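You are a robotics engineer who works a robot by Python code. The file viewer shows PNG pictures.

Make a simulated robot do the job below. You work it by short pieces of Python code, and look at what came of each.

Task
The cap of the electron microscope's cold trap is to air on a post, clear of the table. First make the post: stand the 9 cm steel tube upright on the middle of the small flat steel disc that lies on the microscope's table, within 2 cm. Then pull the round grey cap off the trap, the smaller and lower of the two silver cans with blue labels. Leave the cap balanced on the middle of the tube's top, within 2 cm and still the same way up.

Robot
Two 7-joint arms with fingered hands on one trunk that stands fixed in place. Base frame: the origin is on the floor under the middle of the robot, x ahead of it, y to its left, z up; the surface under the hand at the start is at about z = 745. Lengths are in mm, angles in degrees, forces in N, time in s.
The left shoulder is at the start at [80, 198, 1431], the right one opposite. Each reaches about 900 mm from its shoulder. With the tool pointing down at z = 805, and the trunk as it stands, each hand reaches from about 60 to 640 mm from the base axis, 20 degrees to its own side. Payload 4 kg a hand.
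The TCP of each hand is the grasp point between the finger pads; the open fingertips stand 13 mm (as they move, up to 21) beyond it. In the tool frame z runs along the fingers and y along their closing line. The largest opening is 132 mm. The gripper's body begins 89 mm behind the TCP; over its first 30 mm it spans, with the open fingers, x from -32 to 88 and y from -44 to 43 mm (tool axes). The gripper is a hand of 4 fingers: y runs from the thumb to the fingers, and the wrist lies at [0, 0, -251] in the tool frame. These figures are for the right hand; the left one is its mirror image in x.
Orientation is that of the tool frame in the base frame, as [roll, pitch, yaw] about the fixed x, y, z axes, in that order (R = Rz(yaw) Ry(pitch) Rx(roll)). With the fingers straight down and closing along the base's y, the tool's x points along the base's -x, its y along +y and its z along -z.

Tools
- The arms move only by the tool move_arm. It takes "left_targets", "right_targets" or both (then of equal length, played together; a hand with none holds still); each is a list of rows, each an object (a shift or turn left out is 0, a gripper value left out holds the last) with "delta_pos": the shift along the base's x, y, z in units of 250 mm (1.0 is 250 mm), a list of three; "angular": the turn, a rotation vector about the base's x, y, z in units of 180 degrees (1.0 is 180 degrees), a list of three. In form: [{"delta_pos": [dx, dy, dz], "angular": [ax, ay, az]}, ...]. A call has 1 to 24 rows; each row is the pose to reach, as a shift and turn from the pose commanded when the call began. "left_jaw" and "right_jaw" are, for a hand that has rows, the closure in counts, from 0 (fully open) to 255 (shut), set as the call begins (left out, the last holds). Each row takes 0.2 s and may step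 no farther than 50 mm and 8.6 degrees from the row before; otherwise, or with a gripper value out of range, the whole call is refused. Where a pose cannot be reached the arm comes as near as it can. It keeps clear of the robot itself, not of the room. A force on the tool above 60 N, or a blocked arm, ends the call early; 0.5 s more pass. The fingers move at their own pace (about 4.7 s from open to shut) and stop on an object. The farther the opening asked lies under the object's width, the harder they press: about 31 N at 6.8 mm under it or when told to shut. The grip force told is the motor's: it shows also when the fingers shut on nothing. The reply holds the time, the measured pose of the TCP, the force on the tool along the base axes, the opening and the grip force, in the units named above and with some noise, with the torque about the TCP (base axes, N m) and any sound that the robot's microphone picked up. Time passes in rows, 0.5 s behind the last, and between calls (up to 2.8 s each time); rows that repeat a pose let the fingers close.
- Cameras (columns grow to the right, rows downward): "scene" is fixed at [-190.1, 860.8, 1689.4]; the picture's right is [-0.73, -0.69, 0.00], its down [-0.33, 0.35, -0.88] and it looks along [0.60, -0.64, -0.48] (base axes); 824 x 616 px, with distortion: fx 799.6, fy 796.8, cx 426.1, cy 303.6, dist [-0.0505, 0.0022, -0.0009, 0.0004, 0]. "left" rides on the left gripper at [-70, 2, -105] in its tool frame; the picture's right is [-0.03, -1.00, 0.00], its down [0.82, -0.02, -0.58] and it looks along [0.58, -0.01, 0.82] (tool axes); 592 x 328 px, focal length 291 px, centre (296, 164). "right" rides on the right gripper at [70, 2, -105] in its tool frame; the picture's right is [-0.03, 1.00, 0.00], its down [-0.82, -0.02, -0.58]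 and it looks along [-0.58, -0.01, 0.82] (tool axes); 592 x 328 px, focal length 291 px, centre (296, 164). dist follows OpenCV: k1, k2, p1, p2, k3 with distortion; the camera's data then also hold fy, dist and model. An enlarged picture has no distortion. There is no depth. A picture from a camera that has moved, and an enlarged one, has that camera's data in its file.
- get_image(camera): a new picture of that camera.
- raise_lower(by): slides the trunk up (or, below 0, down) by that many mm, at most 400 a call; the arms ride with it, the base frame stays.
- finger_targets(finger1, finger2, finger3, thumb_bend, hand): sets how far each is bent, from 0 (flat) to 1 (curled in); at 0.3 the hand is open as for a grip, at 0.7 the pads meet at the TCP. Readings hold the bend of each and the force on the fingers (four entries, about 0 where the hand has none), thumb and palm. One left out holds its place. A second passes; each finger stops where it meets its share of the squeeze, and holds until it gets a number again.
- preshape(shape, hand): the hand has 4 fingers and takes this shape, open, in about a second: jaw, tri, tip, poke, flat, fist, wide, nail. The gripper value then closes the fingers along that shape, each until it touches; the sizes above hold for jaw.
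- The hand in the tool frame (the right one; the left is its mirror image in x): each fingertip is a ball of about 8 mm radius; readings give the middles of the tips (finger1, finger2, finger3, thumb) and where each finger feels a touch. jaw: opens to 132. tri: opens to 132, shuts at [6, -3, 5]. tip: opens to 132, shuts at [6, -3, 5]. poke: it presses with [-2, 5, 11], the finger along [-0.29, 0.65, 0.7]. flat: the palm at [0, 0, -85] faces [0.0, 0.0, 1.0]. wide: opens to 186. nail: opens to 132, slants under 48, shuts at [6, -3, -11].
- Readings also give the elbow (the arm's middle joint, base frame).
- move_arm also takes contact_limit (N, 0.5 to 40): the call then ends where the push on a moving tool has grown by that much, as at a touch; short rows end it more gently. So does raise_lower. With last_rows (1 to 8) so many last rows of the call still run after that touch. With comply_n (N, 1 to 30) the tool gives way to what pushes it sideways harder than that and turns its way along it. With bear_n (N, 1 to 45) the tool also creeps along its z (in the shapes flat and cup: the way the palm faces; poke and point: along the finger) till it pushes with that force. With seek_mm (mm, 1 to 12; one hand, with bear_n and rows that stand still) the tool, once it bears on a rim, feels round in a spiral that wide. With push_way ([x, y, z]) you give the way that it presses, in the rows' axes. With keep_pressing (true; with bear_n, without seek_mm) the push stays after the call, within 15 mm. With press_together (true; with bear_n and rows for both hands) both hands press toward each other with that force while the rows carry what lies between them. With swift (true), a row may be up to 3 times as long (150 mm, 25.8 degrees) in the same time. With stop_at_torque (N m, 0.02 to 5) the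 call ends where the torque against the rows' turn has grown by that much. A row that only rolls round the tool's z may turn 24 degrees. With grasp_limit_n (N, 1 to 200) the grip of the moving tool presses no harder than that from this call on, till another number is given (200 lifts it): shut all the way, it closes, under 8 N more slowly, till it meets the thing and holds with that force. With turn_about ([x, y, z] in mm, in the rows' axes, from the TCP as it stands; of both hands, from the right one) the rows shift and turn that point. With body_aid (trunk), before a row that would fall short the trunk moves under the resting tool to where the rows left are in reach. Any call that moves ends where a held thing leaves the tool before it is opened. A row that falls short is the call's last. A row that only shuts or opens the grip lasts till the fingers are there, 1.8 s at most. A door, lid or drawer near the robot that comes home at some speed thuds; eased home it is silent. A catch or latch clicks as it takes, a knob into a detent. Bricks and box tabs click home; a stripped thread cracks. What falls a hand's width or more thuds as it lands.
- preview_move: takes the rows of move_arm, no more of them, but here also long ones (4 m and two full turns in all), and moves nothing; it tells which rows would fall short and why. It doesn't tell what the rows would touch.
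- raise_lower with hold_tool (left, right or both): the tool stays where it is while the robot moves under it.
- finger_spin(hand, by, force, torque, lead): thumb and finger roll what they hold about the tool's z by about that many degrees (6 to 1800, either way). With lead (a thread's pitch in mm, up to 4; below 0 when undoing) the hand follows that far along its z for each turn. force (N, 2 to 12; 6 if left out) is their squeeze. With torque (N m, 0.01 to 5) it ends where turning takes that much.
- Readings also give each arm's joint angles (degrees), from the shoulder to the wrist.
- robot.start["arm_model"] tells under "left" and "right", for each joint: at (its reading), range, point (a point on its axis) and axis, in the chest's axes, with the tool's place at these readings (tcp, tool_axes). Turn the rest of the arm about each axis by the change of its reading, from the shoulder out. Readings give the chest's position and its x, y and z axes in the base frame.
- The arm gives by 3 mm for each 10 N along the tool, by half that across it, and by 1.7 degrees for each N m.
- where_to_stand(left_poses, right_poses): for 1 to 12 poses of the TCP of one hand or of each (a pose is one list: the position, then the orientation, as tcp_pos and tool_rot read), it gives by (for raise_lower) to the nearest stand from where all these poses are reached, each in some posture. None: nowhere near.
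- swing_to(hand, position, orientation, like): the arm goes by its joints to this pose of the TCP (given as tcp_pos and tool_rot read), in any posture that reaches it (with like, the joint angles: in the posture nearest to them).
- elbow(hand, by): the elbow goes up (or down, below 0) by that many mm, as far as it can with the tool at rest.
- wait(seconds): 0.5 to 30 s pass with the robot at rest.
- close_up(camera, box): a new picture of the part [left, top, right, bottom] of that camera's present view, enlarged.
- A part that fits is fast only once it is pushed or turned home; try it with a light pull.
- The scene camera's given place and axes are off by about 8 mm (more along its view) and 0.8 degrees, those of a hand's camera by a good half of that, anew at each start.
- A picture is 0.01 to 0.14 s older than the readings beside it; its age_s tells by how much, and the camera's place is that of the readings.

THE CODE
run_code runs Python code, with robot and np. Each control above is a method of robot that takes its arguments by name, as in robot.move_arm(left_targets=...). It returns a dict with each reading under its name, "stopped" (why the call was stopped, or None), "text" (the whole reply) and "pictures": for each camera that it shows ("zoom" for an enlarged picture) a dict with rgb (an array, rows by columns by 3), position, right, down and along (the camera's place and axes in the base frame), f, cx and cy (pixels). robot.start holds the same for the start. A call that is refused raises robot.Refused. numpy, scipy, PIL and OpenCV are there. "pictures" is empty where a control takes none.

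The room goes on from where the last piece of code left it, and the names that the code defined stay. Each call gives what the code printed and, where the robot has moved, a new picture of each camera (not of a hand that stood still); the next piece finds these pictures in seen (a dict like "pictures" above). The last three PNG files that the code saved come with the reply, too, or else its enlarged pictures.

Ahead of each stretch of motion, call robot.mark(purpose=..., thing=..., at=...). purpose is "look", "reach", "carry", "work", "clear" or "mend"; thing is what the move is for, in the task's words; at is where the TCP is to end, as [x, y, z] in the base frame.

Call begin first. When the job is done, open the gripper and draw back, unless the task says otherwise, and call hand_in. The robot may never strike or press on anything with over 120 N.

Request:
begin()

```text
The code runs in /workdir/runs/start0.
clock: 0.0
left_tcp_pos: [681.8, 197.5, 1196.1]
left_tool_rot: [180.0, 0.0, 179.9]
left_force: [-0.6, 0.9, -0.6]
left_wrist_torque: [-0.01, 0.0, 0.03]
left_finger_gap: 131.9
left_grip_force: 0.1
left_shape: jaw
left_bend: [0.3, 0.3, 0.3, 0.3]
left_finger forces: [0.1, 0.0, 0.1, 0.0, 0.0, 0.1]
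left_fingertips: [[-18.2, 73.8, 4.3], [18.2, 72.9, 5.1], [17.8, -74.1, 5.6], [-17.5, -74.1, 5.4]]
left_joint angles: [0.0, 53.3, 32.3, 29.5, 115.0, 153.8, -155.0]
left_elbow: [386.4, 197.5, 1353.0]
right_tcp_pos: [589.8, -240.2, 1244.1]
right_tool_rot: [179.9, 0.0, -180.0]
right_force: [-0.1, 0.8, 0.5]
right_wrist_torque: [0.0, 0.0, -0.02]
right_finger_gap: 131.9
right_grip_force: 0.0
right_shape: jaw
right_bend: [0.3, 0.3, 0.3, 0.3]
right_finger forces: [0.0, 0.1, 0.0, 0.1, 0.0, 0.0]
right_fingertips: [[17.8, 74.4, 4.3], [-17.9, 74.0, 5.7], [-18.1, -74.2, 4.7], [17.1, -73.8, 4.6]]
right_joint angles: [4.7, 29.1, 85.1, 4.1, 105.6, 164.1, 10.9]
right_elbow: [301.0, -214.8, 1384.0]
trunk travel left (down, up): [-840.0, 0.0]
chest position: [4.3, -0.6, 1430.4]
chest axes: [[1.0, -0.0002, -0.0037], [0.0002, 1.0, 0.0001], [0.0037, -0.0001, 1.0]]
at 0 s; pictures: scene, right, left
```

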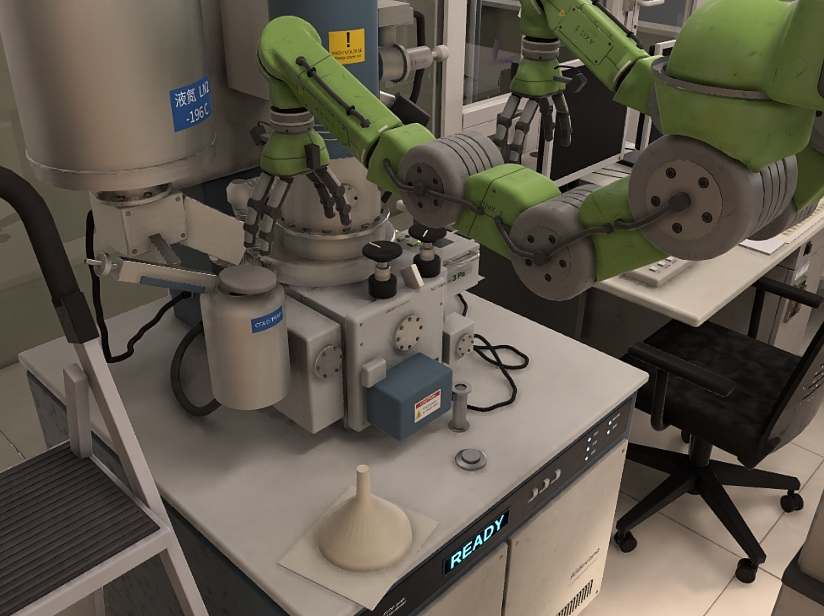

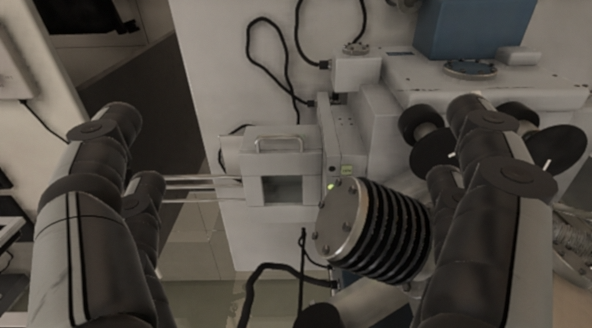

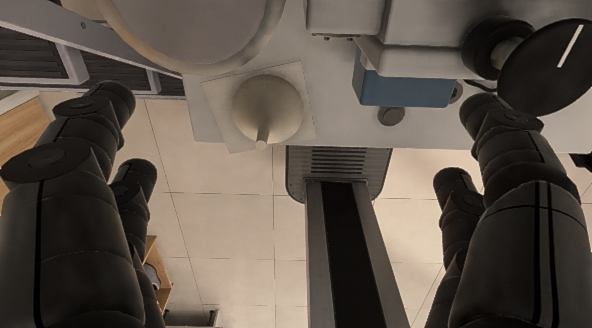

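```python
s=robot.start
print(s.keys())
for k,v in s['pictures'].items():
    print(k,{a:b for a,b in v.items() if a!='rgb'})
print(s['arm_model'])
r1=robot.close_up(camera='scene',box=[410,360,530,490])
r2=robot.close_up(camera='scene',box=[180,230,320,420])
r3=robot.close_up(camera='left',box=[350,60,490,150])
for r in (r1,r2,r3):
    for k,v in r['pictures'].items():
        print(k,v['rgb'].shape,{a:b for a,b in v.items() if a!='rgb'})
```

```text
dict_keys(['stopped', 'text', 'clock', 'left_tcp_pos', 'left_tool_rot', 'left_force', 'left_wrist_torque', 'left_finger_gap', 'left_grip_force', 'left_shape', 'left_bend', 'left_finger forces', 'left_fingertips', 'left_joint angles', 'left_elbow', 'right_tcp_pos', 'right_tool_rot', 'right_force', 'right_wrist_torque', 'right_finger_gap', 'right_grip_force', 'right_shape', 'right_bend', 'right_finger forces', 'right_fingertips', 'right_joint angles', 'right_elbow', 'trunk travel left (down, up)', 'chest position', 'chest axes', 'pictures', 'arm_model'])
scene {'position': array([-190.1,  860.8, 1689.4]), 'right': array([-0.7278, -0.6858,  0.    ]), 'down': array([-0.3269,  0.347 , -0.879 ]), 'along': array([ 0.6028, -0.6398, -0.4768]), 'f': 799.6, 'cx': 426.1, 'cy': 303.6, 'fy': 796.8, 'dist': array([-0.0505,  0.0022, -0.0009,  0.0004,  0.    ]), 'model': 'radial', 'age_s': 0.093}
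right {'position': array([ 519.7, -237.8, 1348.7]), 'right': array([2.490e-02, 9.997e-01, 4.000e-04]), 'down': array([ 0.8167, -0.0205,  0.5767]), 'along': array([ 0.5765, -0.014 , -0.817 ]), 'f': 291.2, 'cx': 296.0, 'cy': 164.0, 'age_s': 0.088}
left {'position': array([ 751.5,  199.6, 1301.6]), 'right': array([ 2.340e-02, -9.997e-01, -6.000e-04]), 'down': array([-0.8151, -0.0194,  0.579 ]), 'along': array([-0.5789, -0.0129, -0.8153]), 'f': 291.2, 'cx': 296.0, 'cy': 164.0, 'age_s': 0.109}
{'left': {'at': [0.0, 53.31, 32.32, 29.53, 114.96, 153.81, -155.04], 'range': [[-107.0, 107.0], [-66.0, 124.0], [-26.0, 95.0], [2.0, 147.0], [-164.0, 164.0], [-164.0, 164.0], [-172.0, 172.0]], 'point': [[74.4, 197.7, 100.4], [74.8, 197.7, 0.4], [209.8, 197.7, -99.4], [379.9, 197.7, -75.7], [483.6, 197.7, -66.4], [671.0, 197.7, 22.5], [671.5, 197.6, -47.5]], 'axis': [[-0.0037, 0.0001, 1.0], [-0.0001, -1.0, 0.0001], [-0.0001, -1.0, 0.0001], [-0.0001, -1.0, 0.0001], [-0.9035, 0.0, -0.4286], [-0.7883, 0.3655, 0.4949], [-0.0065, 0.0004, 1.0]], 'slides': [False, False, False, False, False, False, False], 'tcp': [672.7, 197.6, -228.8], 'tool_axes': [[-1.0, -0.0001, -0.0065], [-0.0001, 1.0, -0.0004], [0.0065, -0.0004, -1.0]]}, 'right': {'at': [4.69, 29.06, 85.12, 4.06, 105.62, 164.1, 10.93], 'range': [[-107.0, 107.0], [-66.0, 124.0], [-26.0, 95.0], [2.0, 147.0], [-164.0, 164.0], [-164.0, 164.0], [-172.0, 172.0]], 'point': [[74.4, -197.3, 100.5], [74.8, -197.4, 0.4], [156.6, -204.1, -146.1], [294.2, -215.4, -43.9], [396.9, -223.8, -29.1], [578.7, -238.7, 69.8], [579.1, -238.8, -0.2]], 'axis': [[0.0037, -0.0001, -1.0], [-0.0818, -0.9966, -0.0002], [-0.0818, -0.9966, -0.0002], [-0.0818, -0.9966, -0.0002], [0.8763, -0.072, 0.4764], [0.8534, 0.1639, -0.4949], [0.0062, -0.0001, -1.0]], 'slides': [False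, False, False, False, False, False, False], 'tcp': [580.2, -238.8, -181.5], 'tool_axes': [[-1.0, 0.0002, -0.0062], [0.0002, 1.0, -0.0001], [0.0062, -0.0001, -1.0]]}}
zoom (613, 824, 3) {'position': array([-190.1,  860.8, 1689.4]), 'right': array([-0.7278, -0.6858,  0.    ]), 'down': array([-0.3269,  0.347 , -0.879 ]), 'along': array([ 0.6028, -0.6398, -0.4768]), 'f': 3736.3, 'cx': 205.8, 'cy': -264.6, 'age_s': 0.093}
zoom (613, 824, 3) {'position': array([-190.1,  860.8, 1689.4]), 'right': array([-0.7278, -0.6858,  0.    ]), 'down': array([-0.3269,  0.347 , -0.879 ]), 'along': array([ 0.6028, -0.6398, -0.4768]), 'f': 2555.9, 'cx': 977.5, 'cy': 237.0, 'age_s': 0.093}
zoom (328, 592, 3) {'position': array([ 751.5,  199.6, 1301.6]), 'right': array([ 2.340e-02, -9.997e-01, -6.000e-04]), 'down': array([-0.8151, -0.0194,  0.579 ]), 'along': array([-0.5789, -0.0129, -0.8153]), 'f': 1061.1, 'cx': -155.9, 'cy': 379.0, 'age_s': 0.109}
at 0 s; pictures: 002_zoom.png, 003_zoom.png, 004_zoom.png
```

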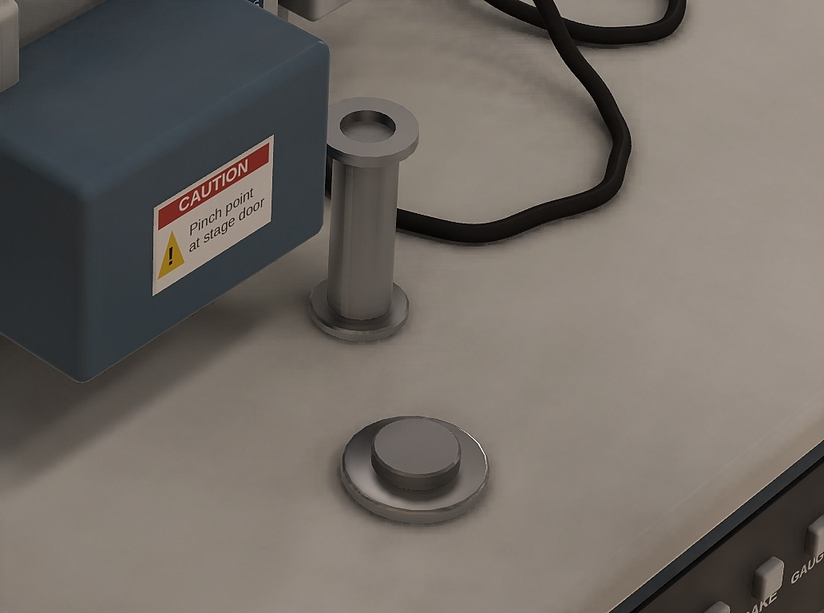

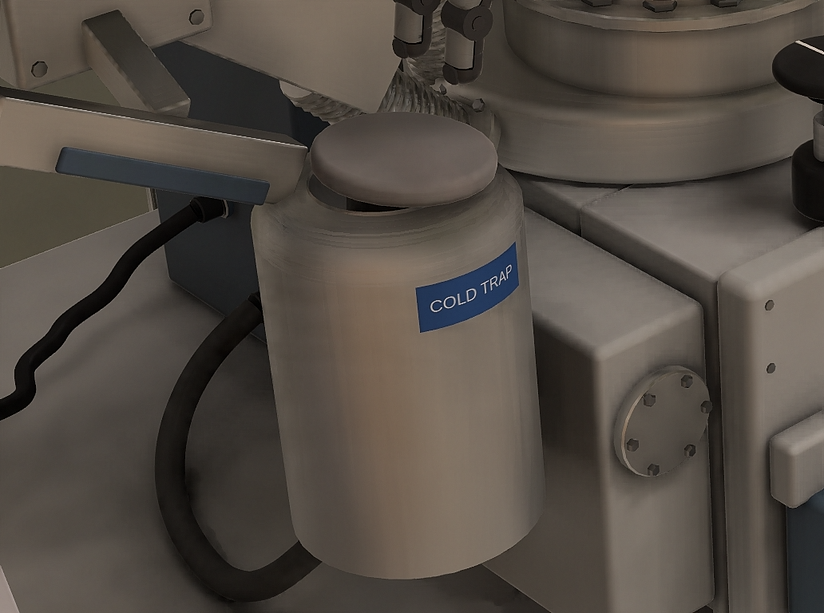

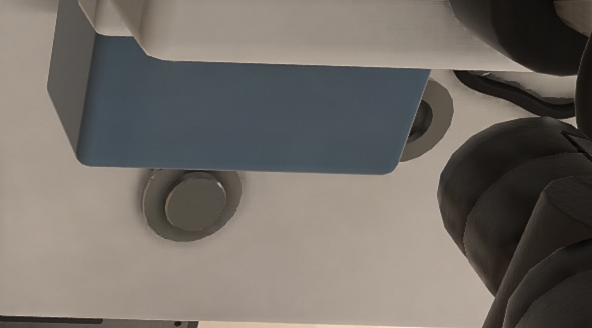

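```python
import cv2
from PIL import Image
def ray(p,u,v):
    if 'dist' in p and p.get('dist') is not None:
        K=np.array([[p['f'],0,p['cx']],[0,p.get('fy',p['f']),p['cy']],[0,0,1]])
        x,y=cv2.undistortPoints(np.array([[[u,v]]],float),K,np.array(p['dist']))[0,0]
    else:
        x=(u-p['cx'])/p['f']; y=(v-p['cy'])/p['f']
    d=np.array(p['along'])+x*np.array(p['right'])+y*np.array(p['down'])
    return np.array(p['position'],float),d/np.linalg.norm(d)
def onz(p,u,v,z):
    o,d=ray(p,u,v); return o+d*(z-o[2])/d[2]
def tri(*obs):
    A=np.zeros((3,3));b=np.zeros(3);rs=[]
    for p,u,v in obs:
        o,d=ray(p,u,v);M=np.eye(3)-np.outer(d,d);A+=M;b+=M@o;rs.append((o,M))
    X=np.linalg.solve(A,b)
    return X,[float(np.linalg.norm(M@(X-o))) for o,M in rs]
def proj(p,X):
    d=np.array(X,float)-p['position']
    z=d@p['along']; x=d@p['right']/z; y=d@p['down']/z
    if 'dist' in p:
        k1,k2,p1,p2,k3=p['dist'];r2=x*x+y*y;c=1+k1*r2+k2*r2*r2
        x,y=x*c+2*p1*x*y+p2*(r2+2*x*x),y*c+p1*(r2+2*y*y)+2*p2*x*y
    return np.stack([p['cx']+p['f']*x,p['cy']+p.get('fy',p['f'])*y],-1)
np.set_printoptions(precision=1,suppress=True)
Z1=r1['pictures']['zoom'];Z2=r2['pictures']['zoom'];Z3=r3['pictures']['zoom']
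S0=s['pictures']['scene'];L0=s['pictures']['left'];R0=s['pictures']['right']
print('disc top',tri((Z1,416,446),(Z3,195,204)))
print('tube top',tri((Z1,368,125),(Z3,411,120)))
print('blue corner front left top',tri((Z1,85,195),(Z3,85,163)))
print('blue corner front right top',tri((Z1,328,42),(Z3,394,172)))
for z in (745,750):
  print(z,'disc base',onz(Z1,415,466,z+5),onz(Z3,192,195,z+5),'tube base',onz(Z1,359,307,z+4))
a=robot.close_up(camera='scene',box=[205,250,295,320])
b=robot.close_up(camera='left',box=[80,0,310,110])
c=robot.close_up(camera='right',box=[350,0,560,100])
Z4=a['pictures']['zoom'];Z5=b['pictures']['zoom'];Z6=c['pictures']['zoom']
```

```text
disc top (array([506.5,   8.2, 791.7]), [0.9070156437460646, 0.9070156437461244])
tube top (array([584. , -48.5, 869.5]), [3.0360665586971742, 3.03606655869703])
blue corner front left top (array([583.5, 102.2, 917.4]), [0.2524544436919859, 0.2524544436919633])
blue corner front right top (array([582. , -21. , 920.8]), [3.9907362295833417, 3.9907362295833773])
745 disc base [531.3 -23.1 750. ] [492.6  -3.5 750. ] tube base [614.4 -85.1 749. ]
750 disc base [527.4 -18.4 755. ] [494.9  -1.7 755. ] tube base [610.1 -80.  754. ]
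at 0 s; pictures: 005_zoom.png, 006_zoom.png, 007_zoom.png
```

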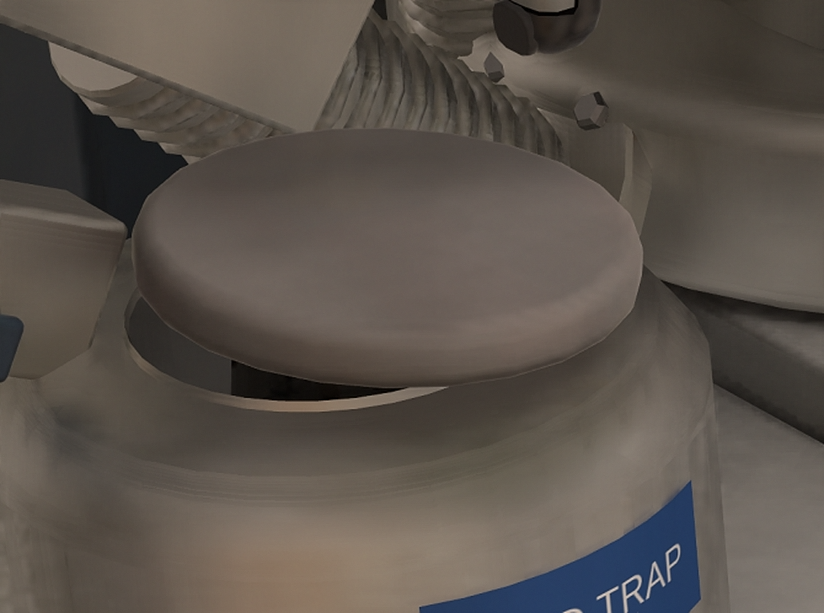

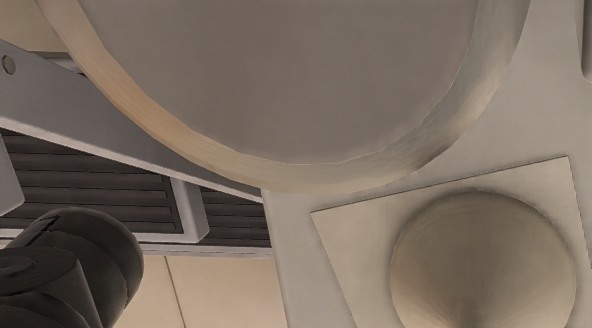

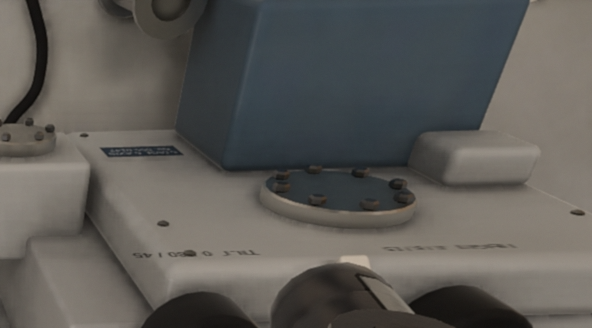

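```python
a=robot.close_up(camera='right',box=[370,0,450,40]);Z7=a['pictures']['zoom']
a=robot.close_up(camera='left',box=[180,50,330,160]);Z8=a['pictures']['zoom']
a=robot.close_up(camera='scene',box=[260,450,460,616]);Z9=a['pictures']['zoom']
```

```text
at 0 s; pictures: 008_zoom.png, 009_zoom.png, 010_zoom.png
```

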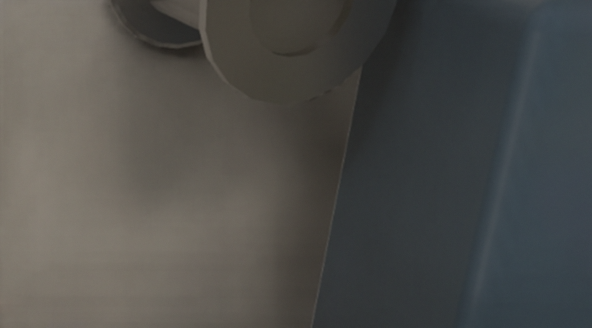

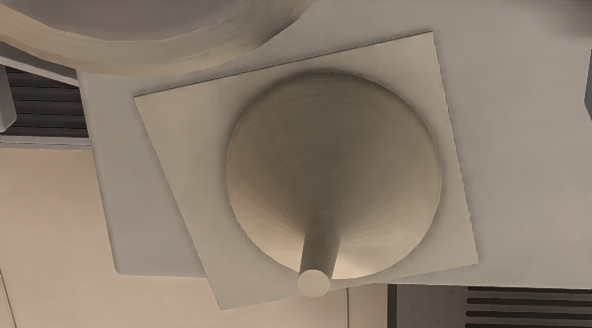

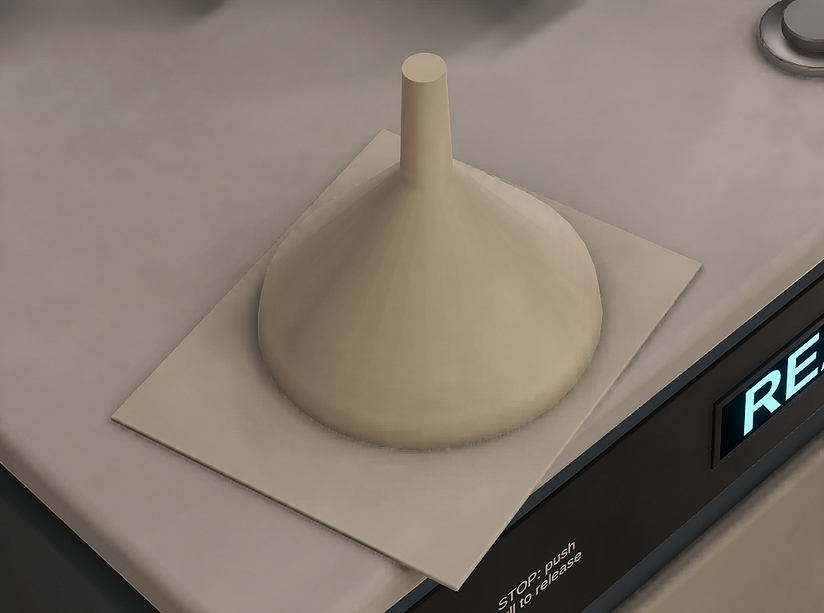

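```python
print(tri((Z9,111,418),(Z8,134,96)))
print(tri((Z9,384,129),(Z8,433,32)))
print(tri((Z9,701,264),(Z8,478,263)))
print(tri((Z9,458,588),(Z8,221,309)))
print('funnel tip',tri((Z9,424,67),(Z8,314,283)))
print('tube top',tri((Z1,368,125),(Z3,411,120),(Z7,298,8)))
print('tube top LR',tri((Z3,411,120),(Z7,298,8)))
print('tube top SR',tri((Z1,368,125),(Z7,298,8)))
for z in (745,760,775,785):
    b=onz(Z1,359,313,z);t=onz(Z1,368,125,z+90);print(z,b,t)
# fingertips in scene to check the camera
from scipy.spatial.transform import Rotation as Rot
def Rm(rpy): return Rot.from_euler('xyz',rpy,degrees=True).as_matrix()
for h in ('left','right'):
    R=Rm(s[h+'_tool_rot']);T=np.array(s[h+'_tcp_pos'])
    tips=np.array(s[h+'_fingertips'])@R.T+T
    print(h,tips,proj(S0,tips))
a=robot.close_up(camera='scene',box=[220,150,380,280]);Z10=a['pictures']['zoom']
a=robot.close_up(camera='scene',box=[480,80,600,180]);Z11=a['pictures']['zoom']
def ann(p,pts,name,r=3):
    im=np.ascontiguousarray(p['rgb']).copy()
    for q in proj(p,pts).reshape(-1,2): cv2.circle(im,(int(round(q[0])),int(round(q[1]))),r,(255,0,0),-1)
    Image.fromarray(im).save(name)
TIPS={}
for h,Z in (('left',Z10),('right',Z11)):
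    R=Rm(s[h+'_tool_rot']);T=np.array(s[h+'_tcp_pos'])
    tips=np.array(s[h+'_fingertips'])@R.T+T;TIPS[h]=tips
    print(proj(Z,tips))
    ann(Z,tips,h+'_t.png')
```

```text
(array([562.1, 379.4, 771.8]), [7.799975243516673, 7.799975243516598])
(array([606.4, 191.7, 781.2]), [4.46871540234251, 4.4687154023423705])
(array([446. , 152.7, 775.3]), [1.9022564935404642, 1.9022564935403872])
(array([399.8, 340.2, 768.2]), [4.210082188737088, 4.210082188737224])
funnel tip (array([510.4, 251.3, 909.8]), [2.352641857905577, 2.3526418579054345])
tube top (array([581.9, -60.6, 857.3]), [10.487649979903471, 7.6321541769011745, 10.57194780485726])
tube top LR (array([575.9, -62.8, 839.9]), [1.817133149300479, 1.8171331493002365])
tube top SR (array([583.4, -65.2, 859.9]), [9.472983562858913, 9.472983562858778])
745 [615.2 -86.1 745. ] [617.2 -91.2 835. ]
760 [602.4 -71.  760. ] [603.  -74.5 850. ]
775 [589.6 -56.  775. ] [588.9 -57.8 865. ]
785 [581.1 -45.9 785. ] [579.4 -46.6 875. ]
left [[ 700.1  271.3 1191.8]
 [ 663.7  270.4 1191. ]
 [ 663.9  123.4 1190.5]
 [ 699.2  123.4 1190.7]] [[257.3 263.4]
 [273.2 271.3]
 [350.5 240.8]
 [335.4 234.4]]
right [[ 572.  -165.8 1239.9]
 [ 607.7 -166.2 1238.5]
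 [ 607.9 -314.4 1239.3]
 [ 572.7 -314.  1239.4]] [[515.7 177.8]
 [499.1 173.7]
 [550.2 153.7]
 [566.2 157.9]]
[[212.9 534.9]
 [287.7 572.1]
 [650.4 429.3]
 [579.5 399. ]]
[[262.9 599.9]
 [162.  574.8]
 [472.1 452.2]
 [569.3 477.6]]
at 0 s; pictures: left_t.png, right_t.png
```

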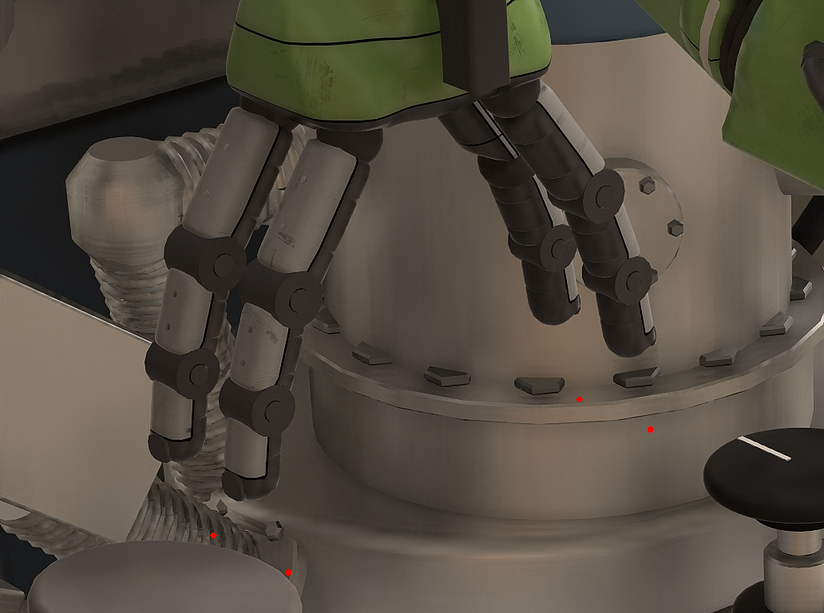

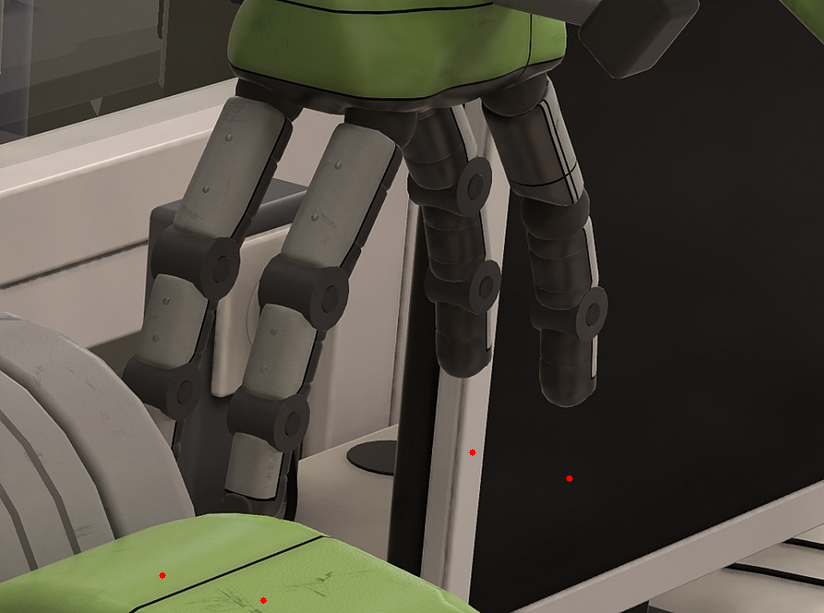

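```python
for h,P in (('left',L0),('right',R0)):
    print(proj(P,TIPS[h]))
    im=cv2.resize(P['rgb'],None,fx=2.5,fy=2.5,interpolation=cv2.INTER_CUBIC)
    im=(255*(im/255.)**0.6).astype(np.uint8)
    for X,q in zip(TIPS[h],proj(P,TIPS[h])):
        d=(X-P['position'])@P['along']
        c=(int((q[0])*2.5),int((q[1])*2.5))
        cv2.circle(im,c,3,(255,0,0),-1);cv2.circle(im,c,int(8/d*P['f']*2.5),(255,0,0),1)
    Image.fromarray(im).save(h+'_c.png')
im=cv2.resize(S0['rgb'],None,fx=2,fy=2,interpolation=cv2.INTER_CUBIC);Image.fromarray(im).save('s.png')
```

```text
[[116.9 107.2]
 [144.7 176.7]
 [447.8 181.6]
 [475.6 116. ]]
[[476.7 111. ]
 [449.7 178.3]
 [142.7 185.6]
 [115.7 120.2]]
at 0 s; pictures: left_c.png, right_c.png, s.png
```

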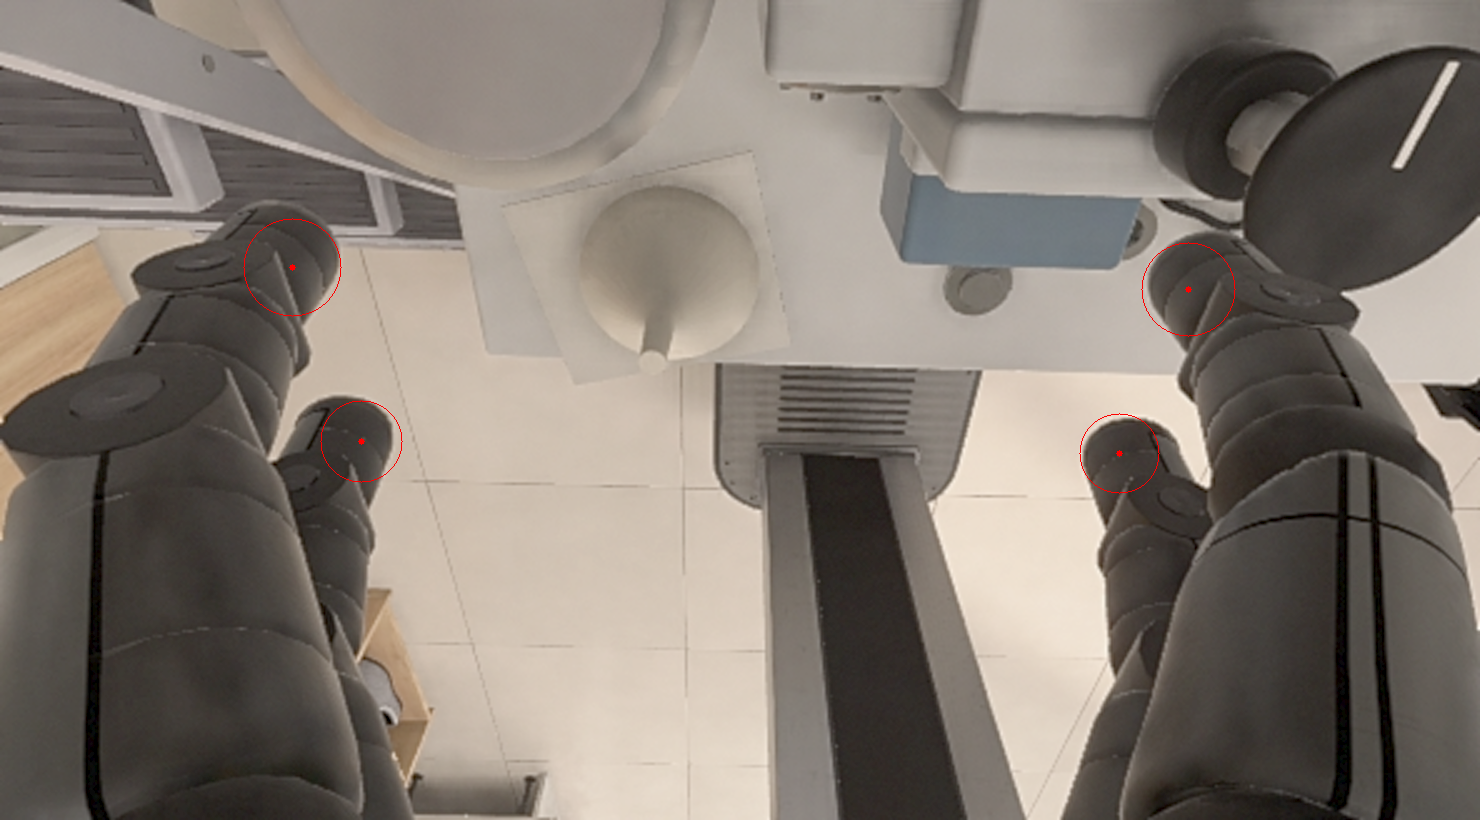

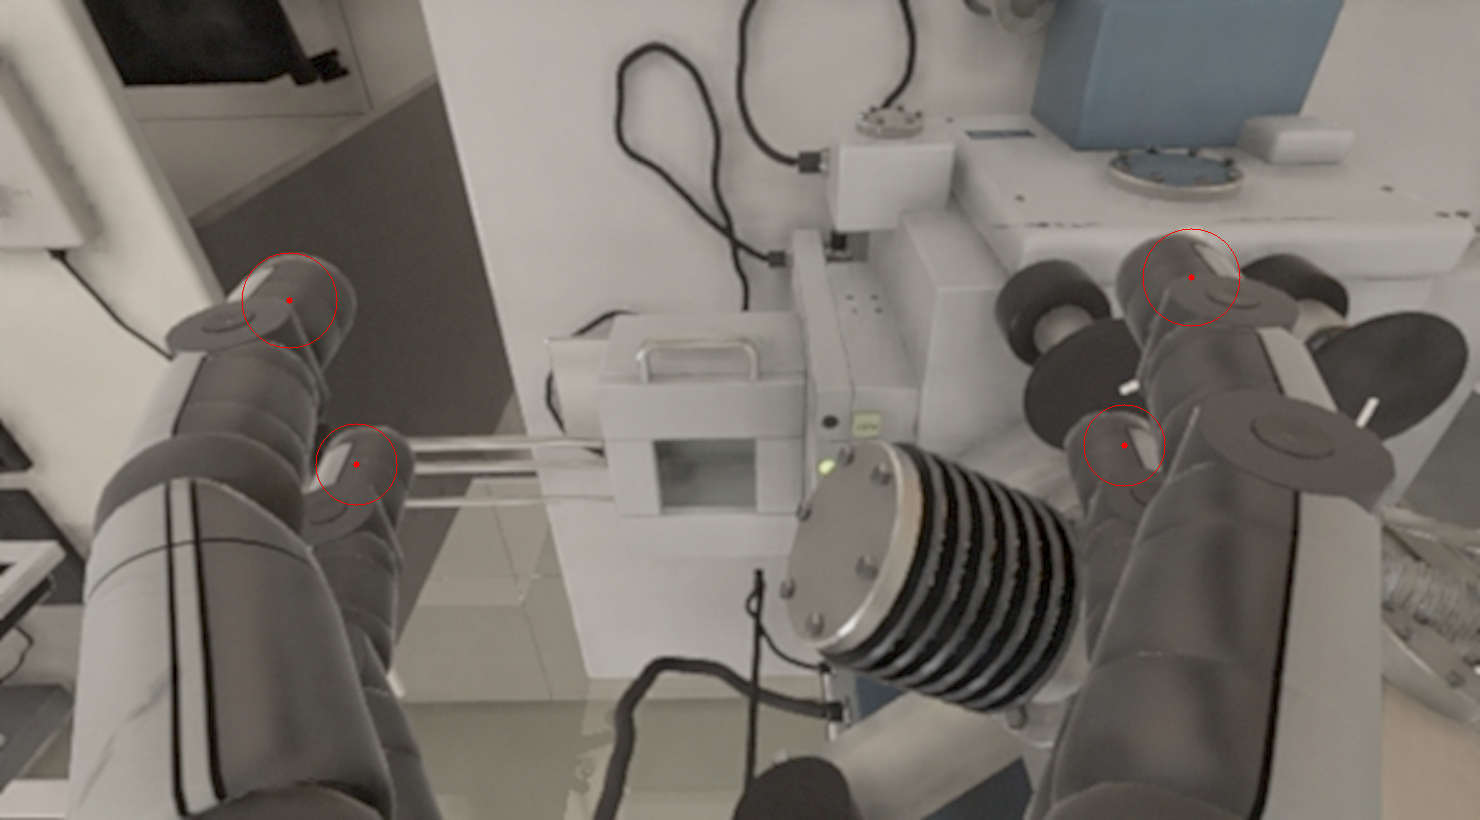

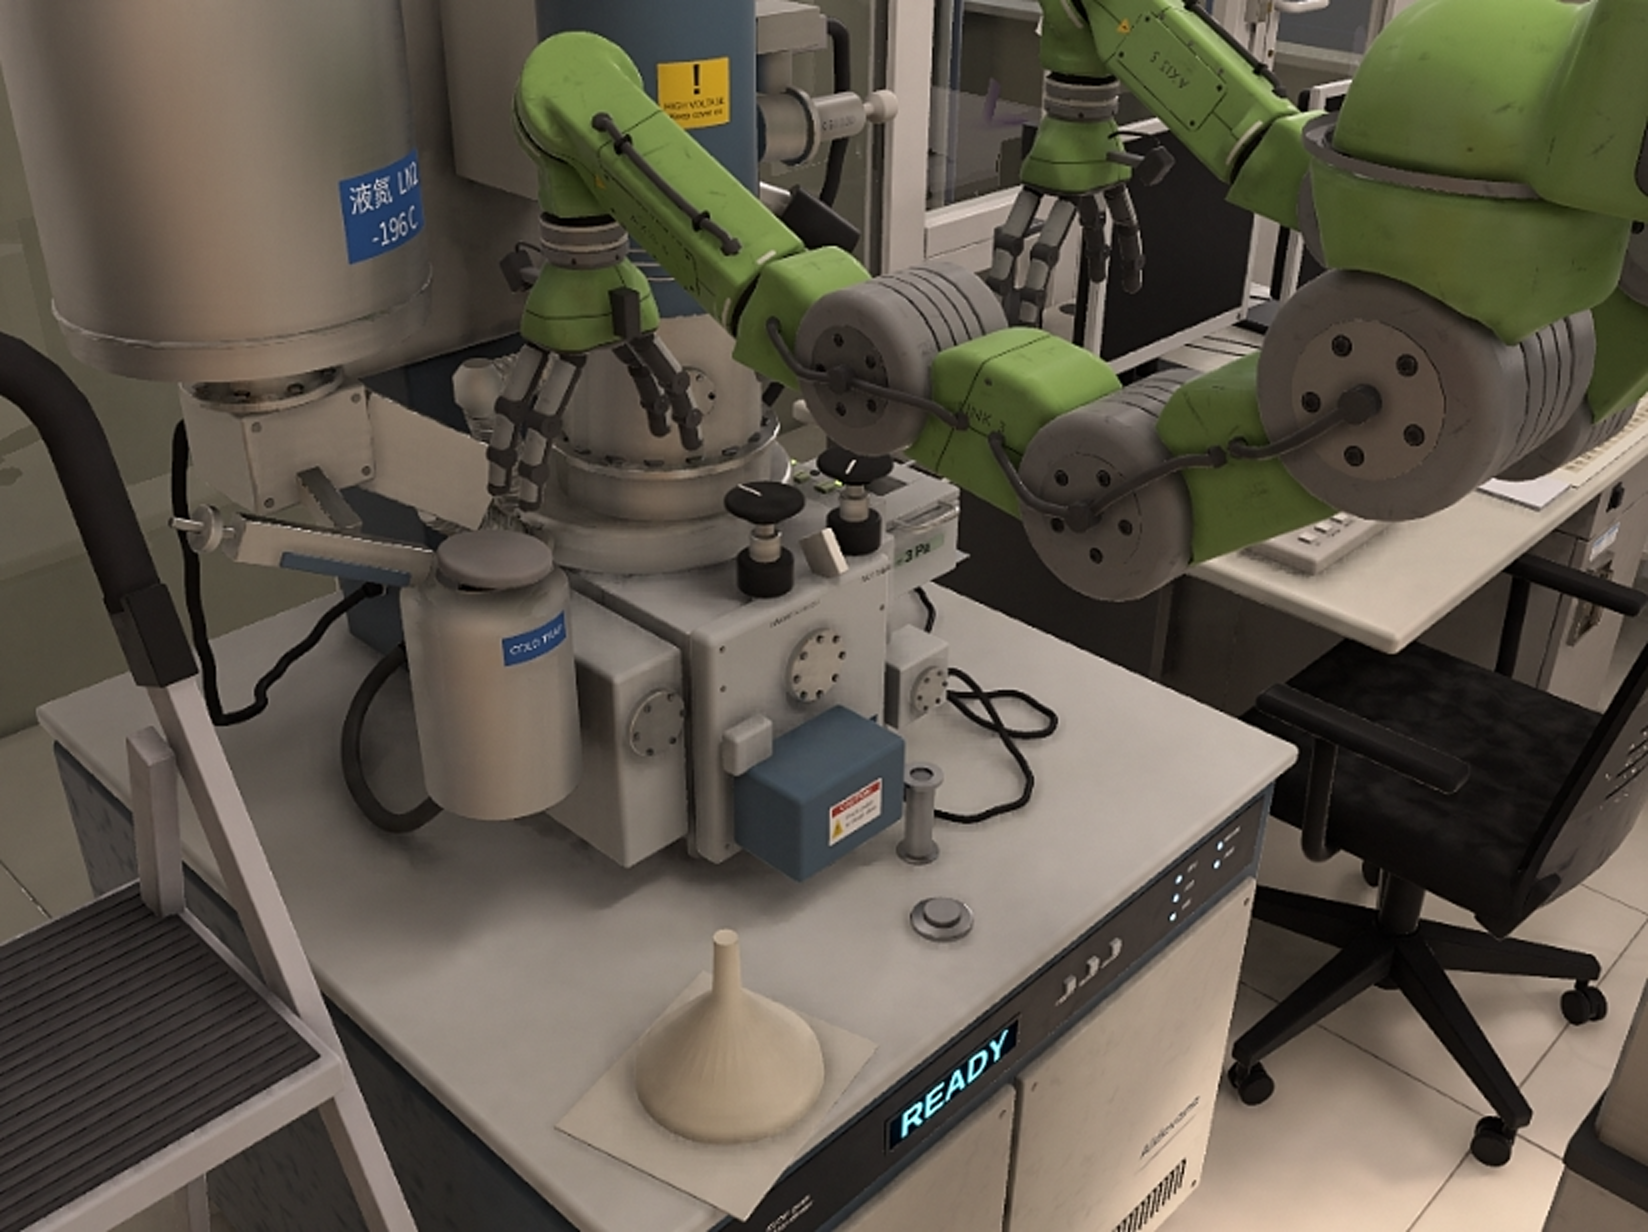

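```python
a=robot.close_up(camera='scene',box=[330,215,500,375]);Z12=a['pictures']['zoom']
a=robot.close_up(camera='right',box=[320,0,592,180]);Z13=a['pictures']['zoom']
a=robot.close_up(camera='left',box=[290,0,592,130]);Z14=a['pictures']['zoom']
def big(p,name,k=2,g=0.7):
    im=cv2.resize(p['rgb'],None,fx=k,fy=k,interpolation=cv2.INTER_CUBIC)
    Image.fromarray((255*(im/255.)**g).astype(np.uint8)).save(name)
big(Z12,'a.png');big(Z13,'b.png');big(Z14,'c.png')
```

```text
at 0 s; pictures: a.png, b.png, c.png
```

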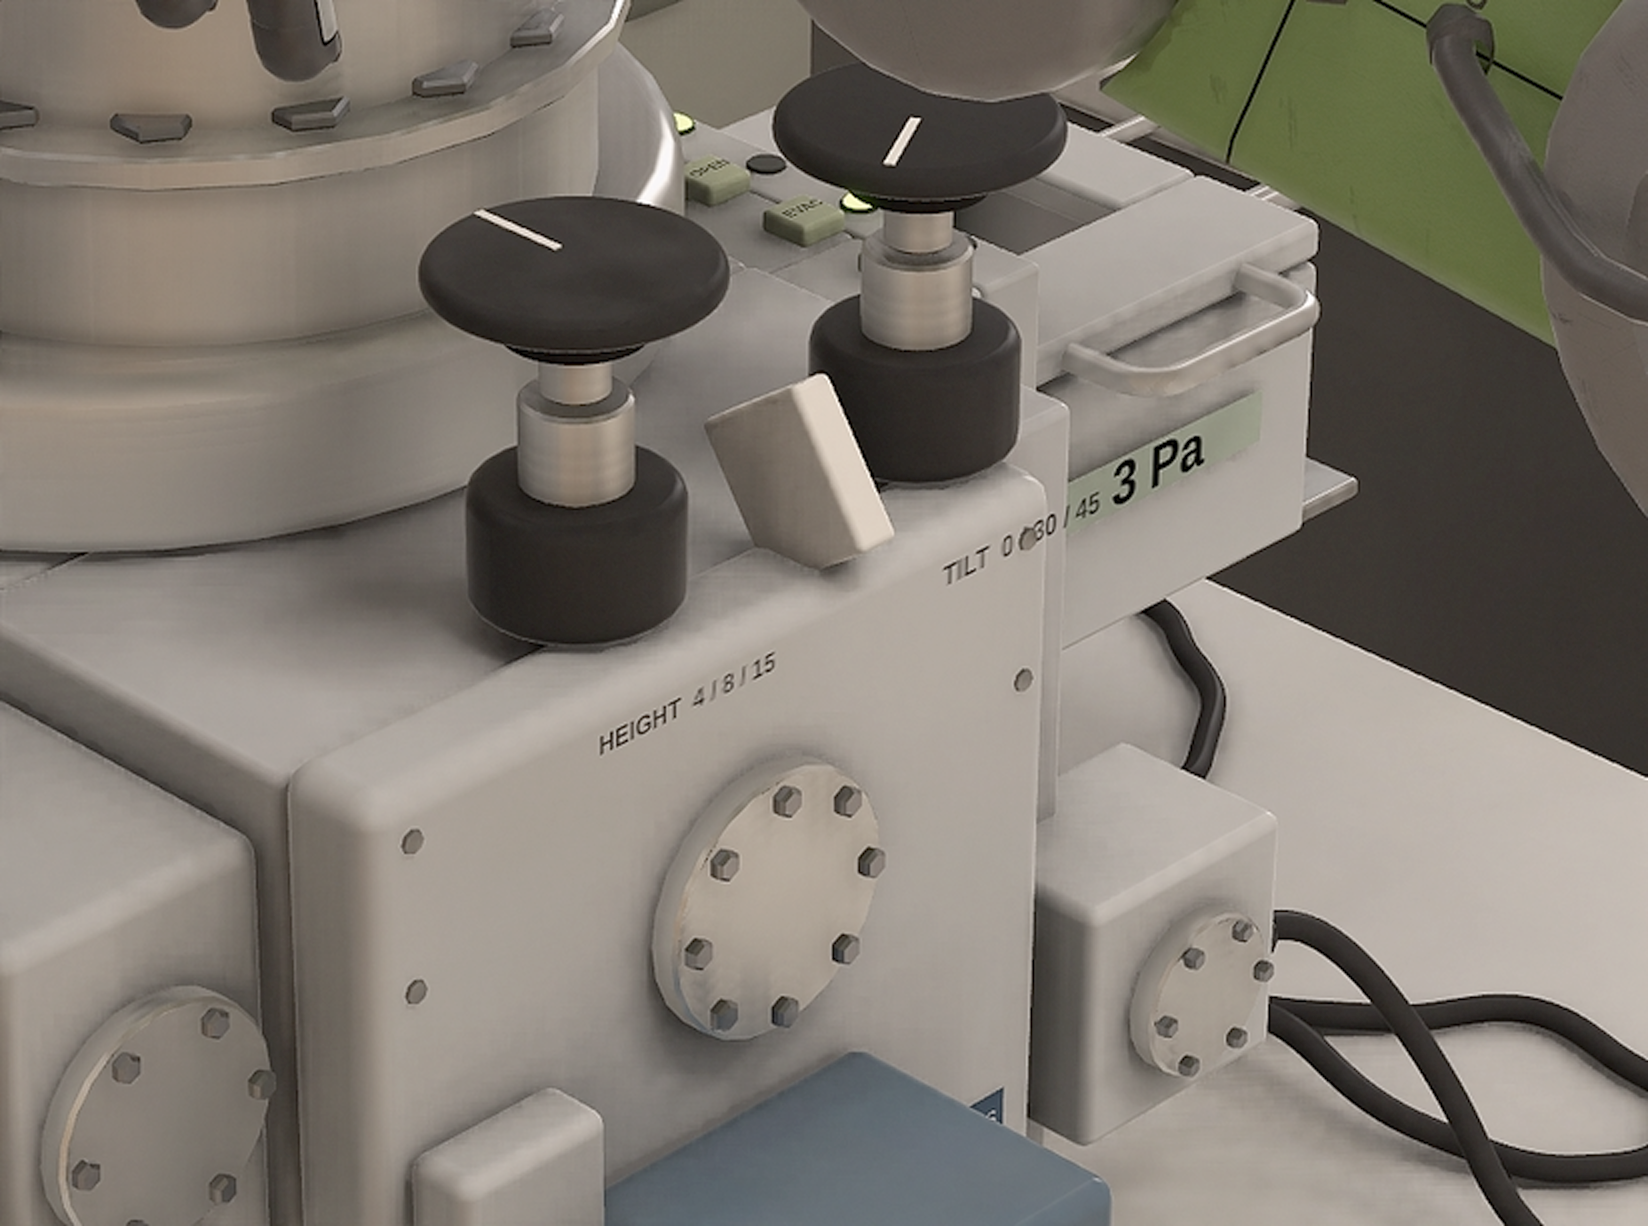

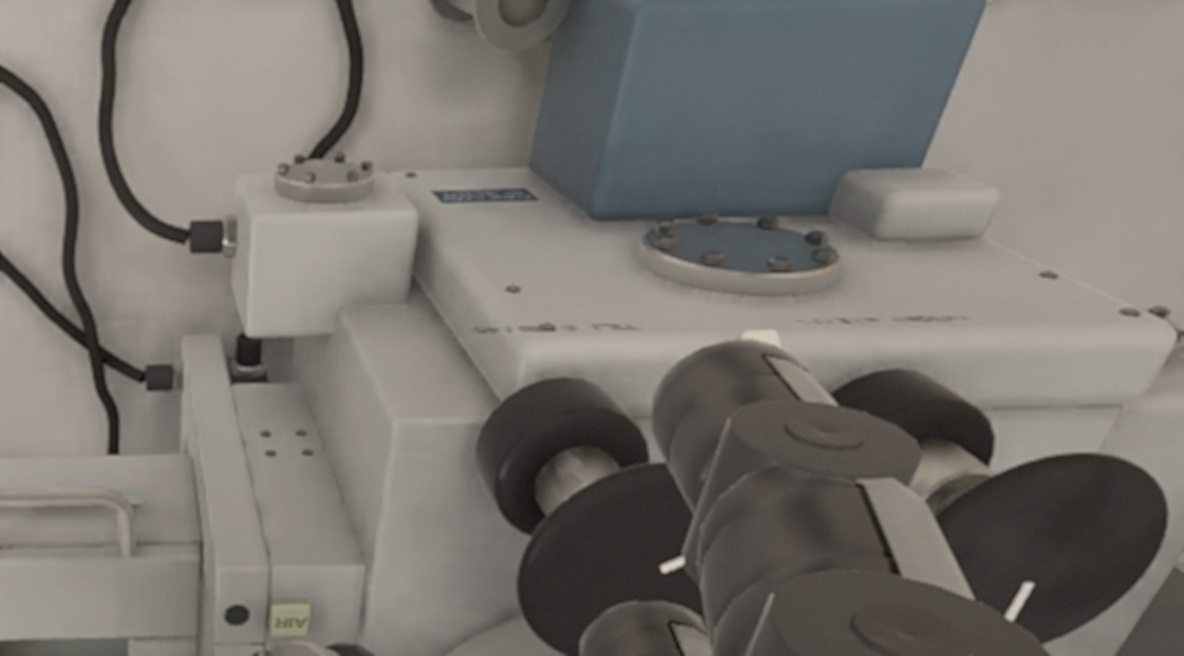

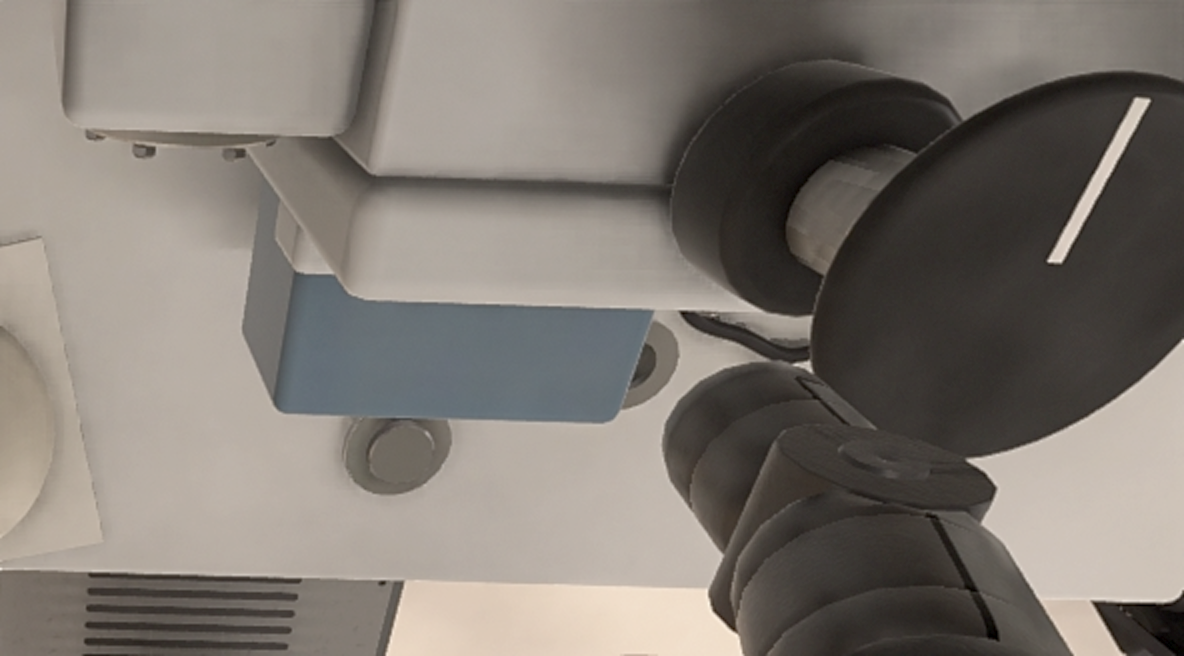

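```python
from scipy.optimize import least_squares
for P in (S0,Z1,Z2,Z4,Z9,Z10,Z11,Z12): P['cam']='scene'
for P in (L0,Z3,Z5,Z8,Z14): P['cam']='left'
for P in (R0,Z6,Z7,Z13): P['cam']='right'
CAL={c:np.zeros(6) for c in ('scene','left','right')}
def cor(p,cal=None):
    c=(cal or CAL)[p['cam']]
    A=np.stack([p['right'],p['down'],p['along']],1)
    B=A@Rot.from_rotvec(np.radians(c[:3])).as_matrix()
    q=dict(p);q['right'],q['down'],q['along']=B.T;q['position']=p['position']+A@c[3:]
    return q
OBS={
 'p1':[(Z9,111,418),(Z8,134,96)],'p2':[(Z9,384,129),(Z8,433,32)],'p3':[(Z9,701,264),(Z8,478,263)],'p4':[(Z9,458,588),(Z8,221,309)],
 'ftip':[(Z9,424,67),(Z8,314,283)],
 'disc':[(Z1,416,446),(Z3,195,204)],
 'ttop':[(Z1,368,125),(Z3,411,120),(Z7,298,8)],
 'k1':[(Z12,480/2,213/2),(Z14,1143/2,99/2)],
 'k2':[(Z12,557/2,246/2),(Z14,1055/2,262/2),(Z13,1028/2,583/2)],
 'k3':[(Z12,915/2,119/2),(Z13,662/2,569/2)],
 's1':[(Z12,412/2,841/2),(Z13,1129/2,312/2)],'s2':[(Z12,416/2,992/2),(Z13,1049/2,274/2)],
 's3':[(Z12,1028/2,539/2),(Z13,546/2,326/2)],'s4':[(Z12,1023/2,680/2),(Z13,513/2,289/2)],
 'b1':[(Z12,126/2,1068/2),(Z14,143/2,152/2)],'b2':[(Z12,216/2,1023/2),(Z14,234/2,154/2)],
 'b3':[(Z12,787/2,801/2),(Z13,780/2,263/2)],'b4':[(Z12,848/2,801/2),(Z13,713/2,258/2)],
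 'bl':[(Z1,85,195),(Z3,85,163)],'br':[(Z1,326,42),(Z3,392,172)],
 'blb':[(Z1,82,381),(Z3,48,88)],
}
KNOWN=[(TIPS['left'][0],Z10,177,440),(TIPS['left'][1],Z10,251,477),(TIPS['left'][2],Z10,629,333),(TIPS['left'][3],Z10,553,301),(TIPS['right'][2],Z11,463,351),(TIPS['right'][3],Z11,567,379)]
EXTRA=[]
def BA(ztab_sig=100):
    names=list(OBS)
    x0=np.concatenate([np.zeros(18),[750]]+[tri(*OBS[n])[0] for n in names])
    def un(x): return {c:x[6*i:6*i+6] for i,c in enumerate(('scene','left','right'))},x[18],{n:x[19+3*i:22+3*i] for i,n in enumerate(names)}
    def res(x):
        cal,zt,pts=un(x);r=[]
        r+=list(cal['scene']/[.8,.8,.8,8,8,14]);r+=list(cal['left']/[.4,.4,.4,3,3,5]);r+=list(cal['right']/[.4,.4,.4,3,3,5])
        for n in names:
            for p,u,v in OBS[n]:
                sg=p['f']*(0.0006 if p['cam']=='scene' else 0.002)
                r+=list((proj(cor(p,cal),pts[n])-[u,v])/sg)
        for X,p,u,v in KNOWN:
            r+=list((proj(cor(p,cal),X)-[u,v])/(p['f']*0.0015))
        for n in ('p1','p2','p3','p4'): r.append((pts[n][2]-zt-1)/0.5)
        r+=list((proj(cor(Z1,cal),[*pts['ttop'][:2],zt+5])-[359,305])/4)
        r.append((pts['ttop'][2]-zt-90)/2)
        r.append((zt-745)/ztab_sig)
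        for f in EXTRA: r+=list(f(cal,zt,pts))
        return np.array(r)
    o=least_squares(res,x0,loss='soft_l1')
    cal,zt,pts=un(o.x)
    print('cost',o.cost,len(o.fun),'zt',zt)
    for c in cal: print(c,np.round(cal[c],2).tolist())
    for n in names: print(n,pts[n],np.round(tri(*[(cor(p,cal),u,v) for p,u,v in OBS[n]])[1],1))
    return cal,zt,pts
CAL,ZT,PTS=BA()
```

```text
cost 8.003167809482104 126 zt 746.7791993572866
scene [-0.83, 0.42, -0.83, -1.07, 8.8, 18.39]
left [0.3, -0.03, -0.39, 0.88, 0.4, 0.71]
right [0.03, 0.0, 0.1, -0.1, 1.01, -2.85]
p1 [549.9 381.5 747.7] [0.1 0.1]
p2 [597.4 187.9 747.9] [0.1 0.1]
p3 [433.8 148.6 747.9] [0.2 0.2]
p4 [385.7 340.7 747.8] [0.5 0.5]
ftip [496.5 251.7 886.6] [0.1 0.1]
disc [496.5  -1.3 760.5] [0. 0.]
ttop [577.  -61.5 836.7] [0.5 0.5 0.5]
k1 [ 722.2   20.3 1101.5] [0.2 0.2]
k2 [ 696.7   21.  1102.4] [0.1 0.1 0. ]
k3 [ 689.   -84.7 1102.2] [0.2 0.2]
s1 [ 655.6  104.7 1003.9] [0. 0.]
s2 [655.2 105.  966.2] [0.1 0.1]
s3 [ 655.6  -90.8 1003.4] [0.2 0.2]
s4 [655.6 -90.2 965.9] [0. 0.]
b1 [681.  165.2 962.7] [0. 0.]
b2 [681.2 139.8 962.4] [0. 0.]
b3 [645.7  -0.1 974.3] [0.1 0.1]
b4 [645.9 -20.  966.1] [0.1 0.1]
bl [573.5  95.8 887.2] [0.5 0.5]
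br [574.4 -31.9 890.1] [0.1 0.1]
blb [574.7  97.4 803.7] [0.8 0.8]
at 0 s; pictures: none, as the robot has not moved
```

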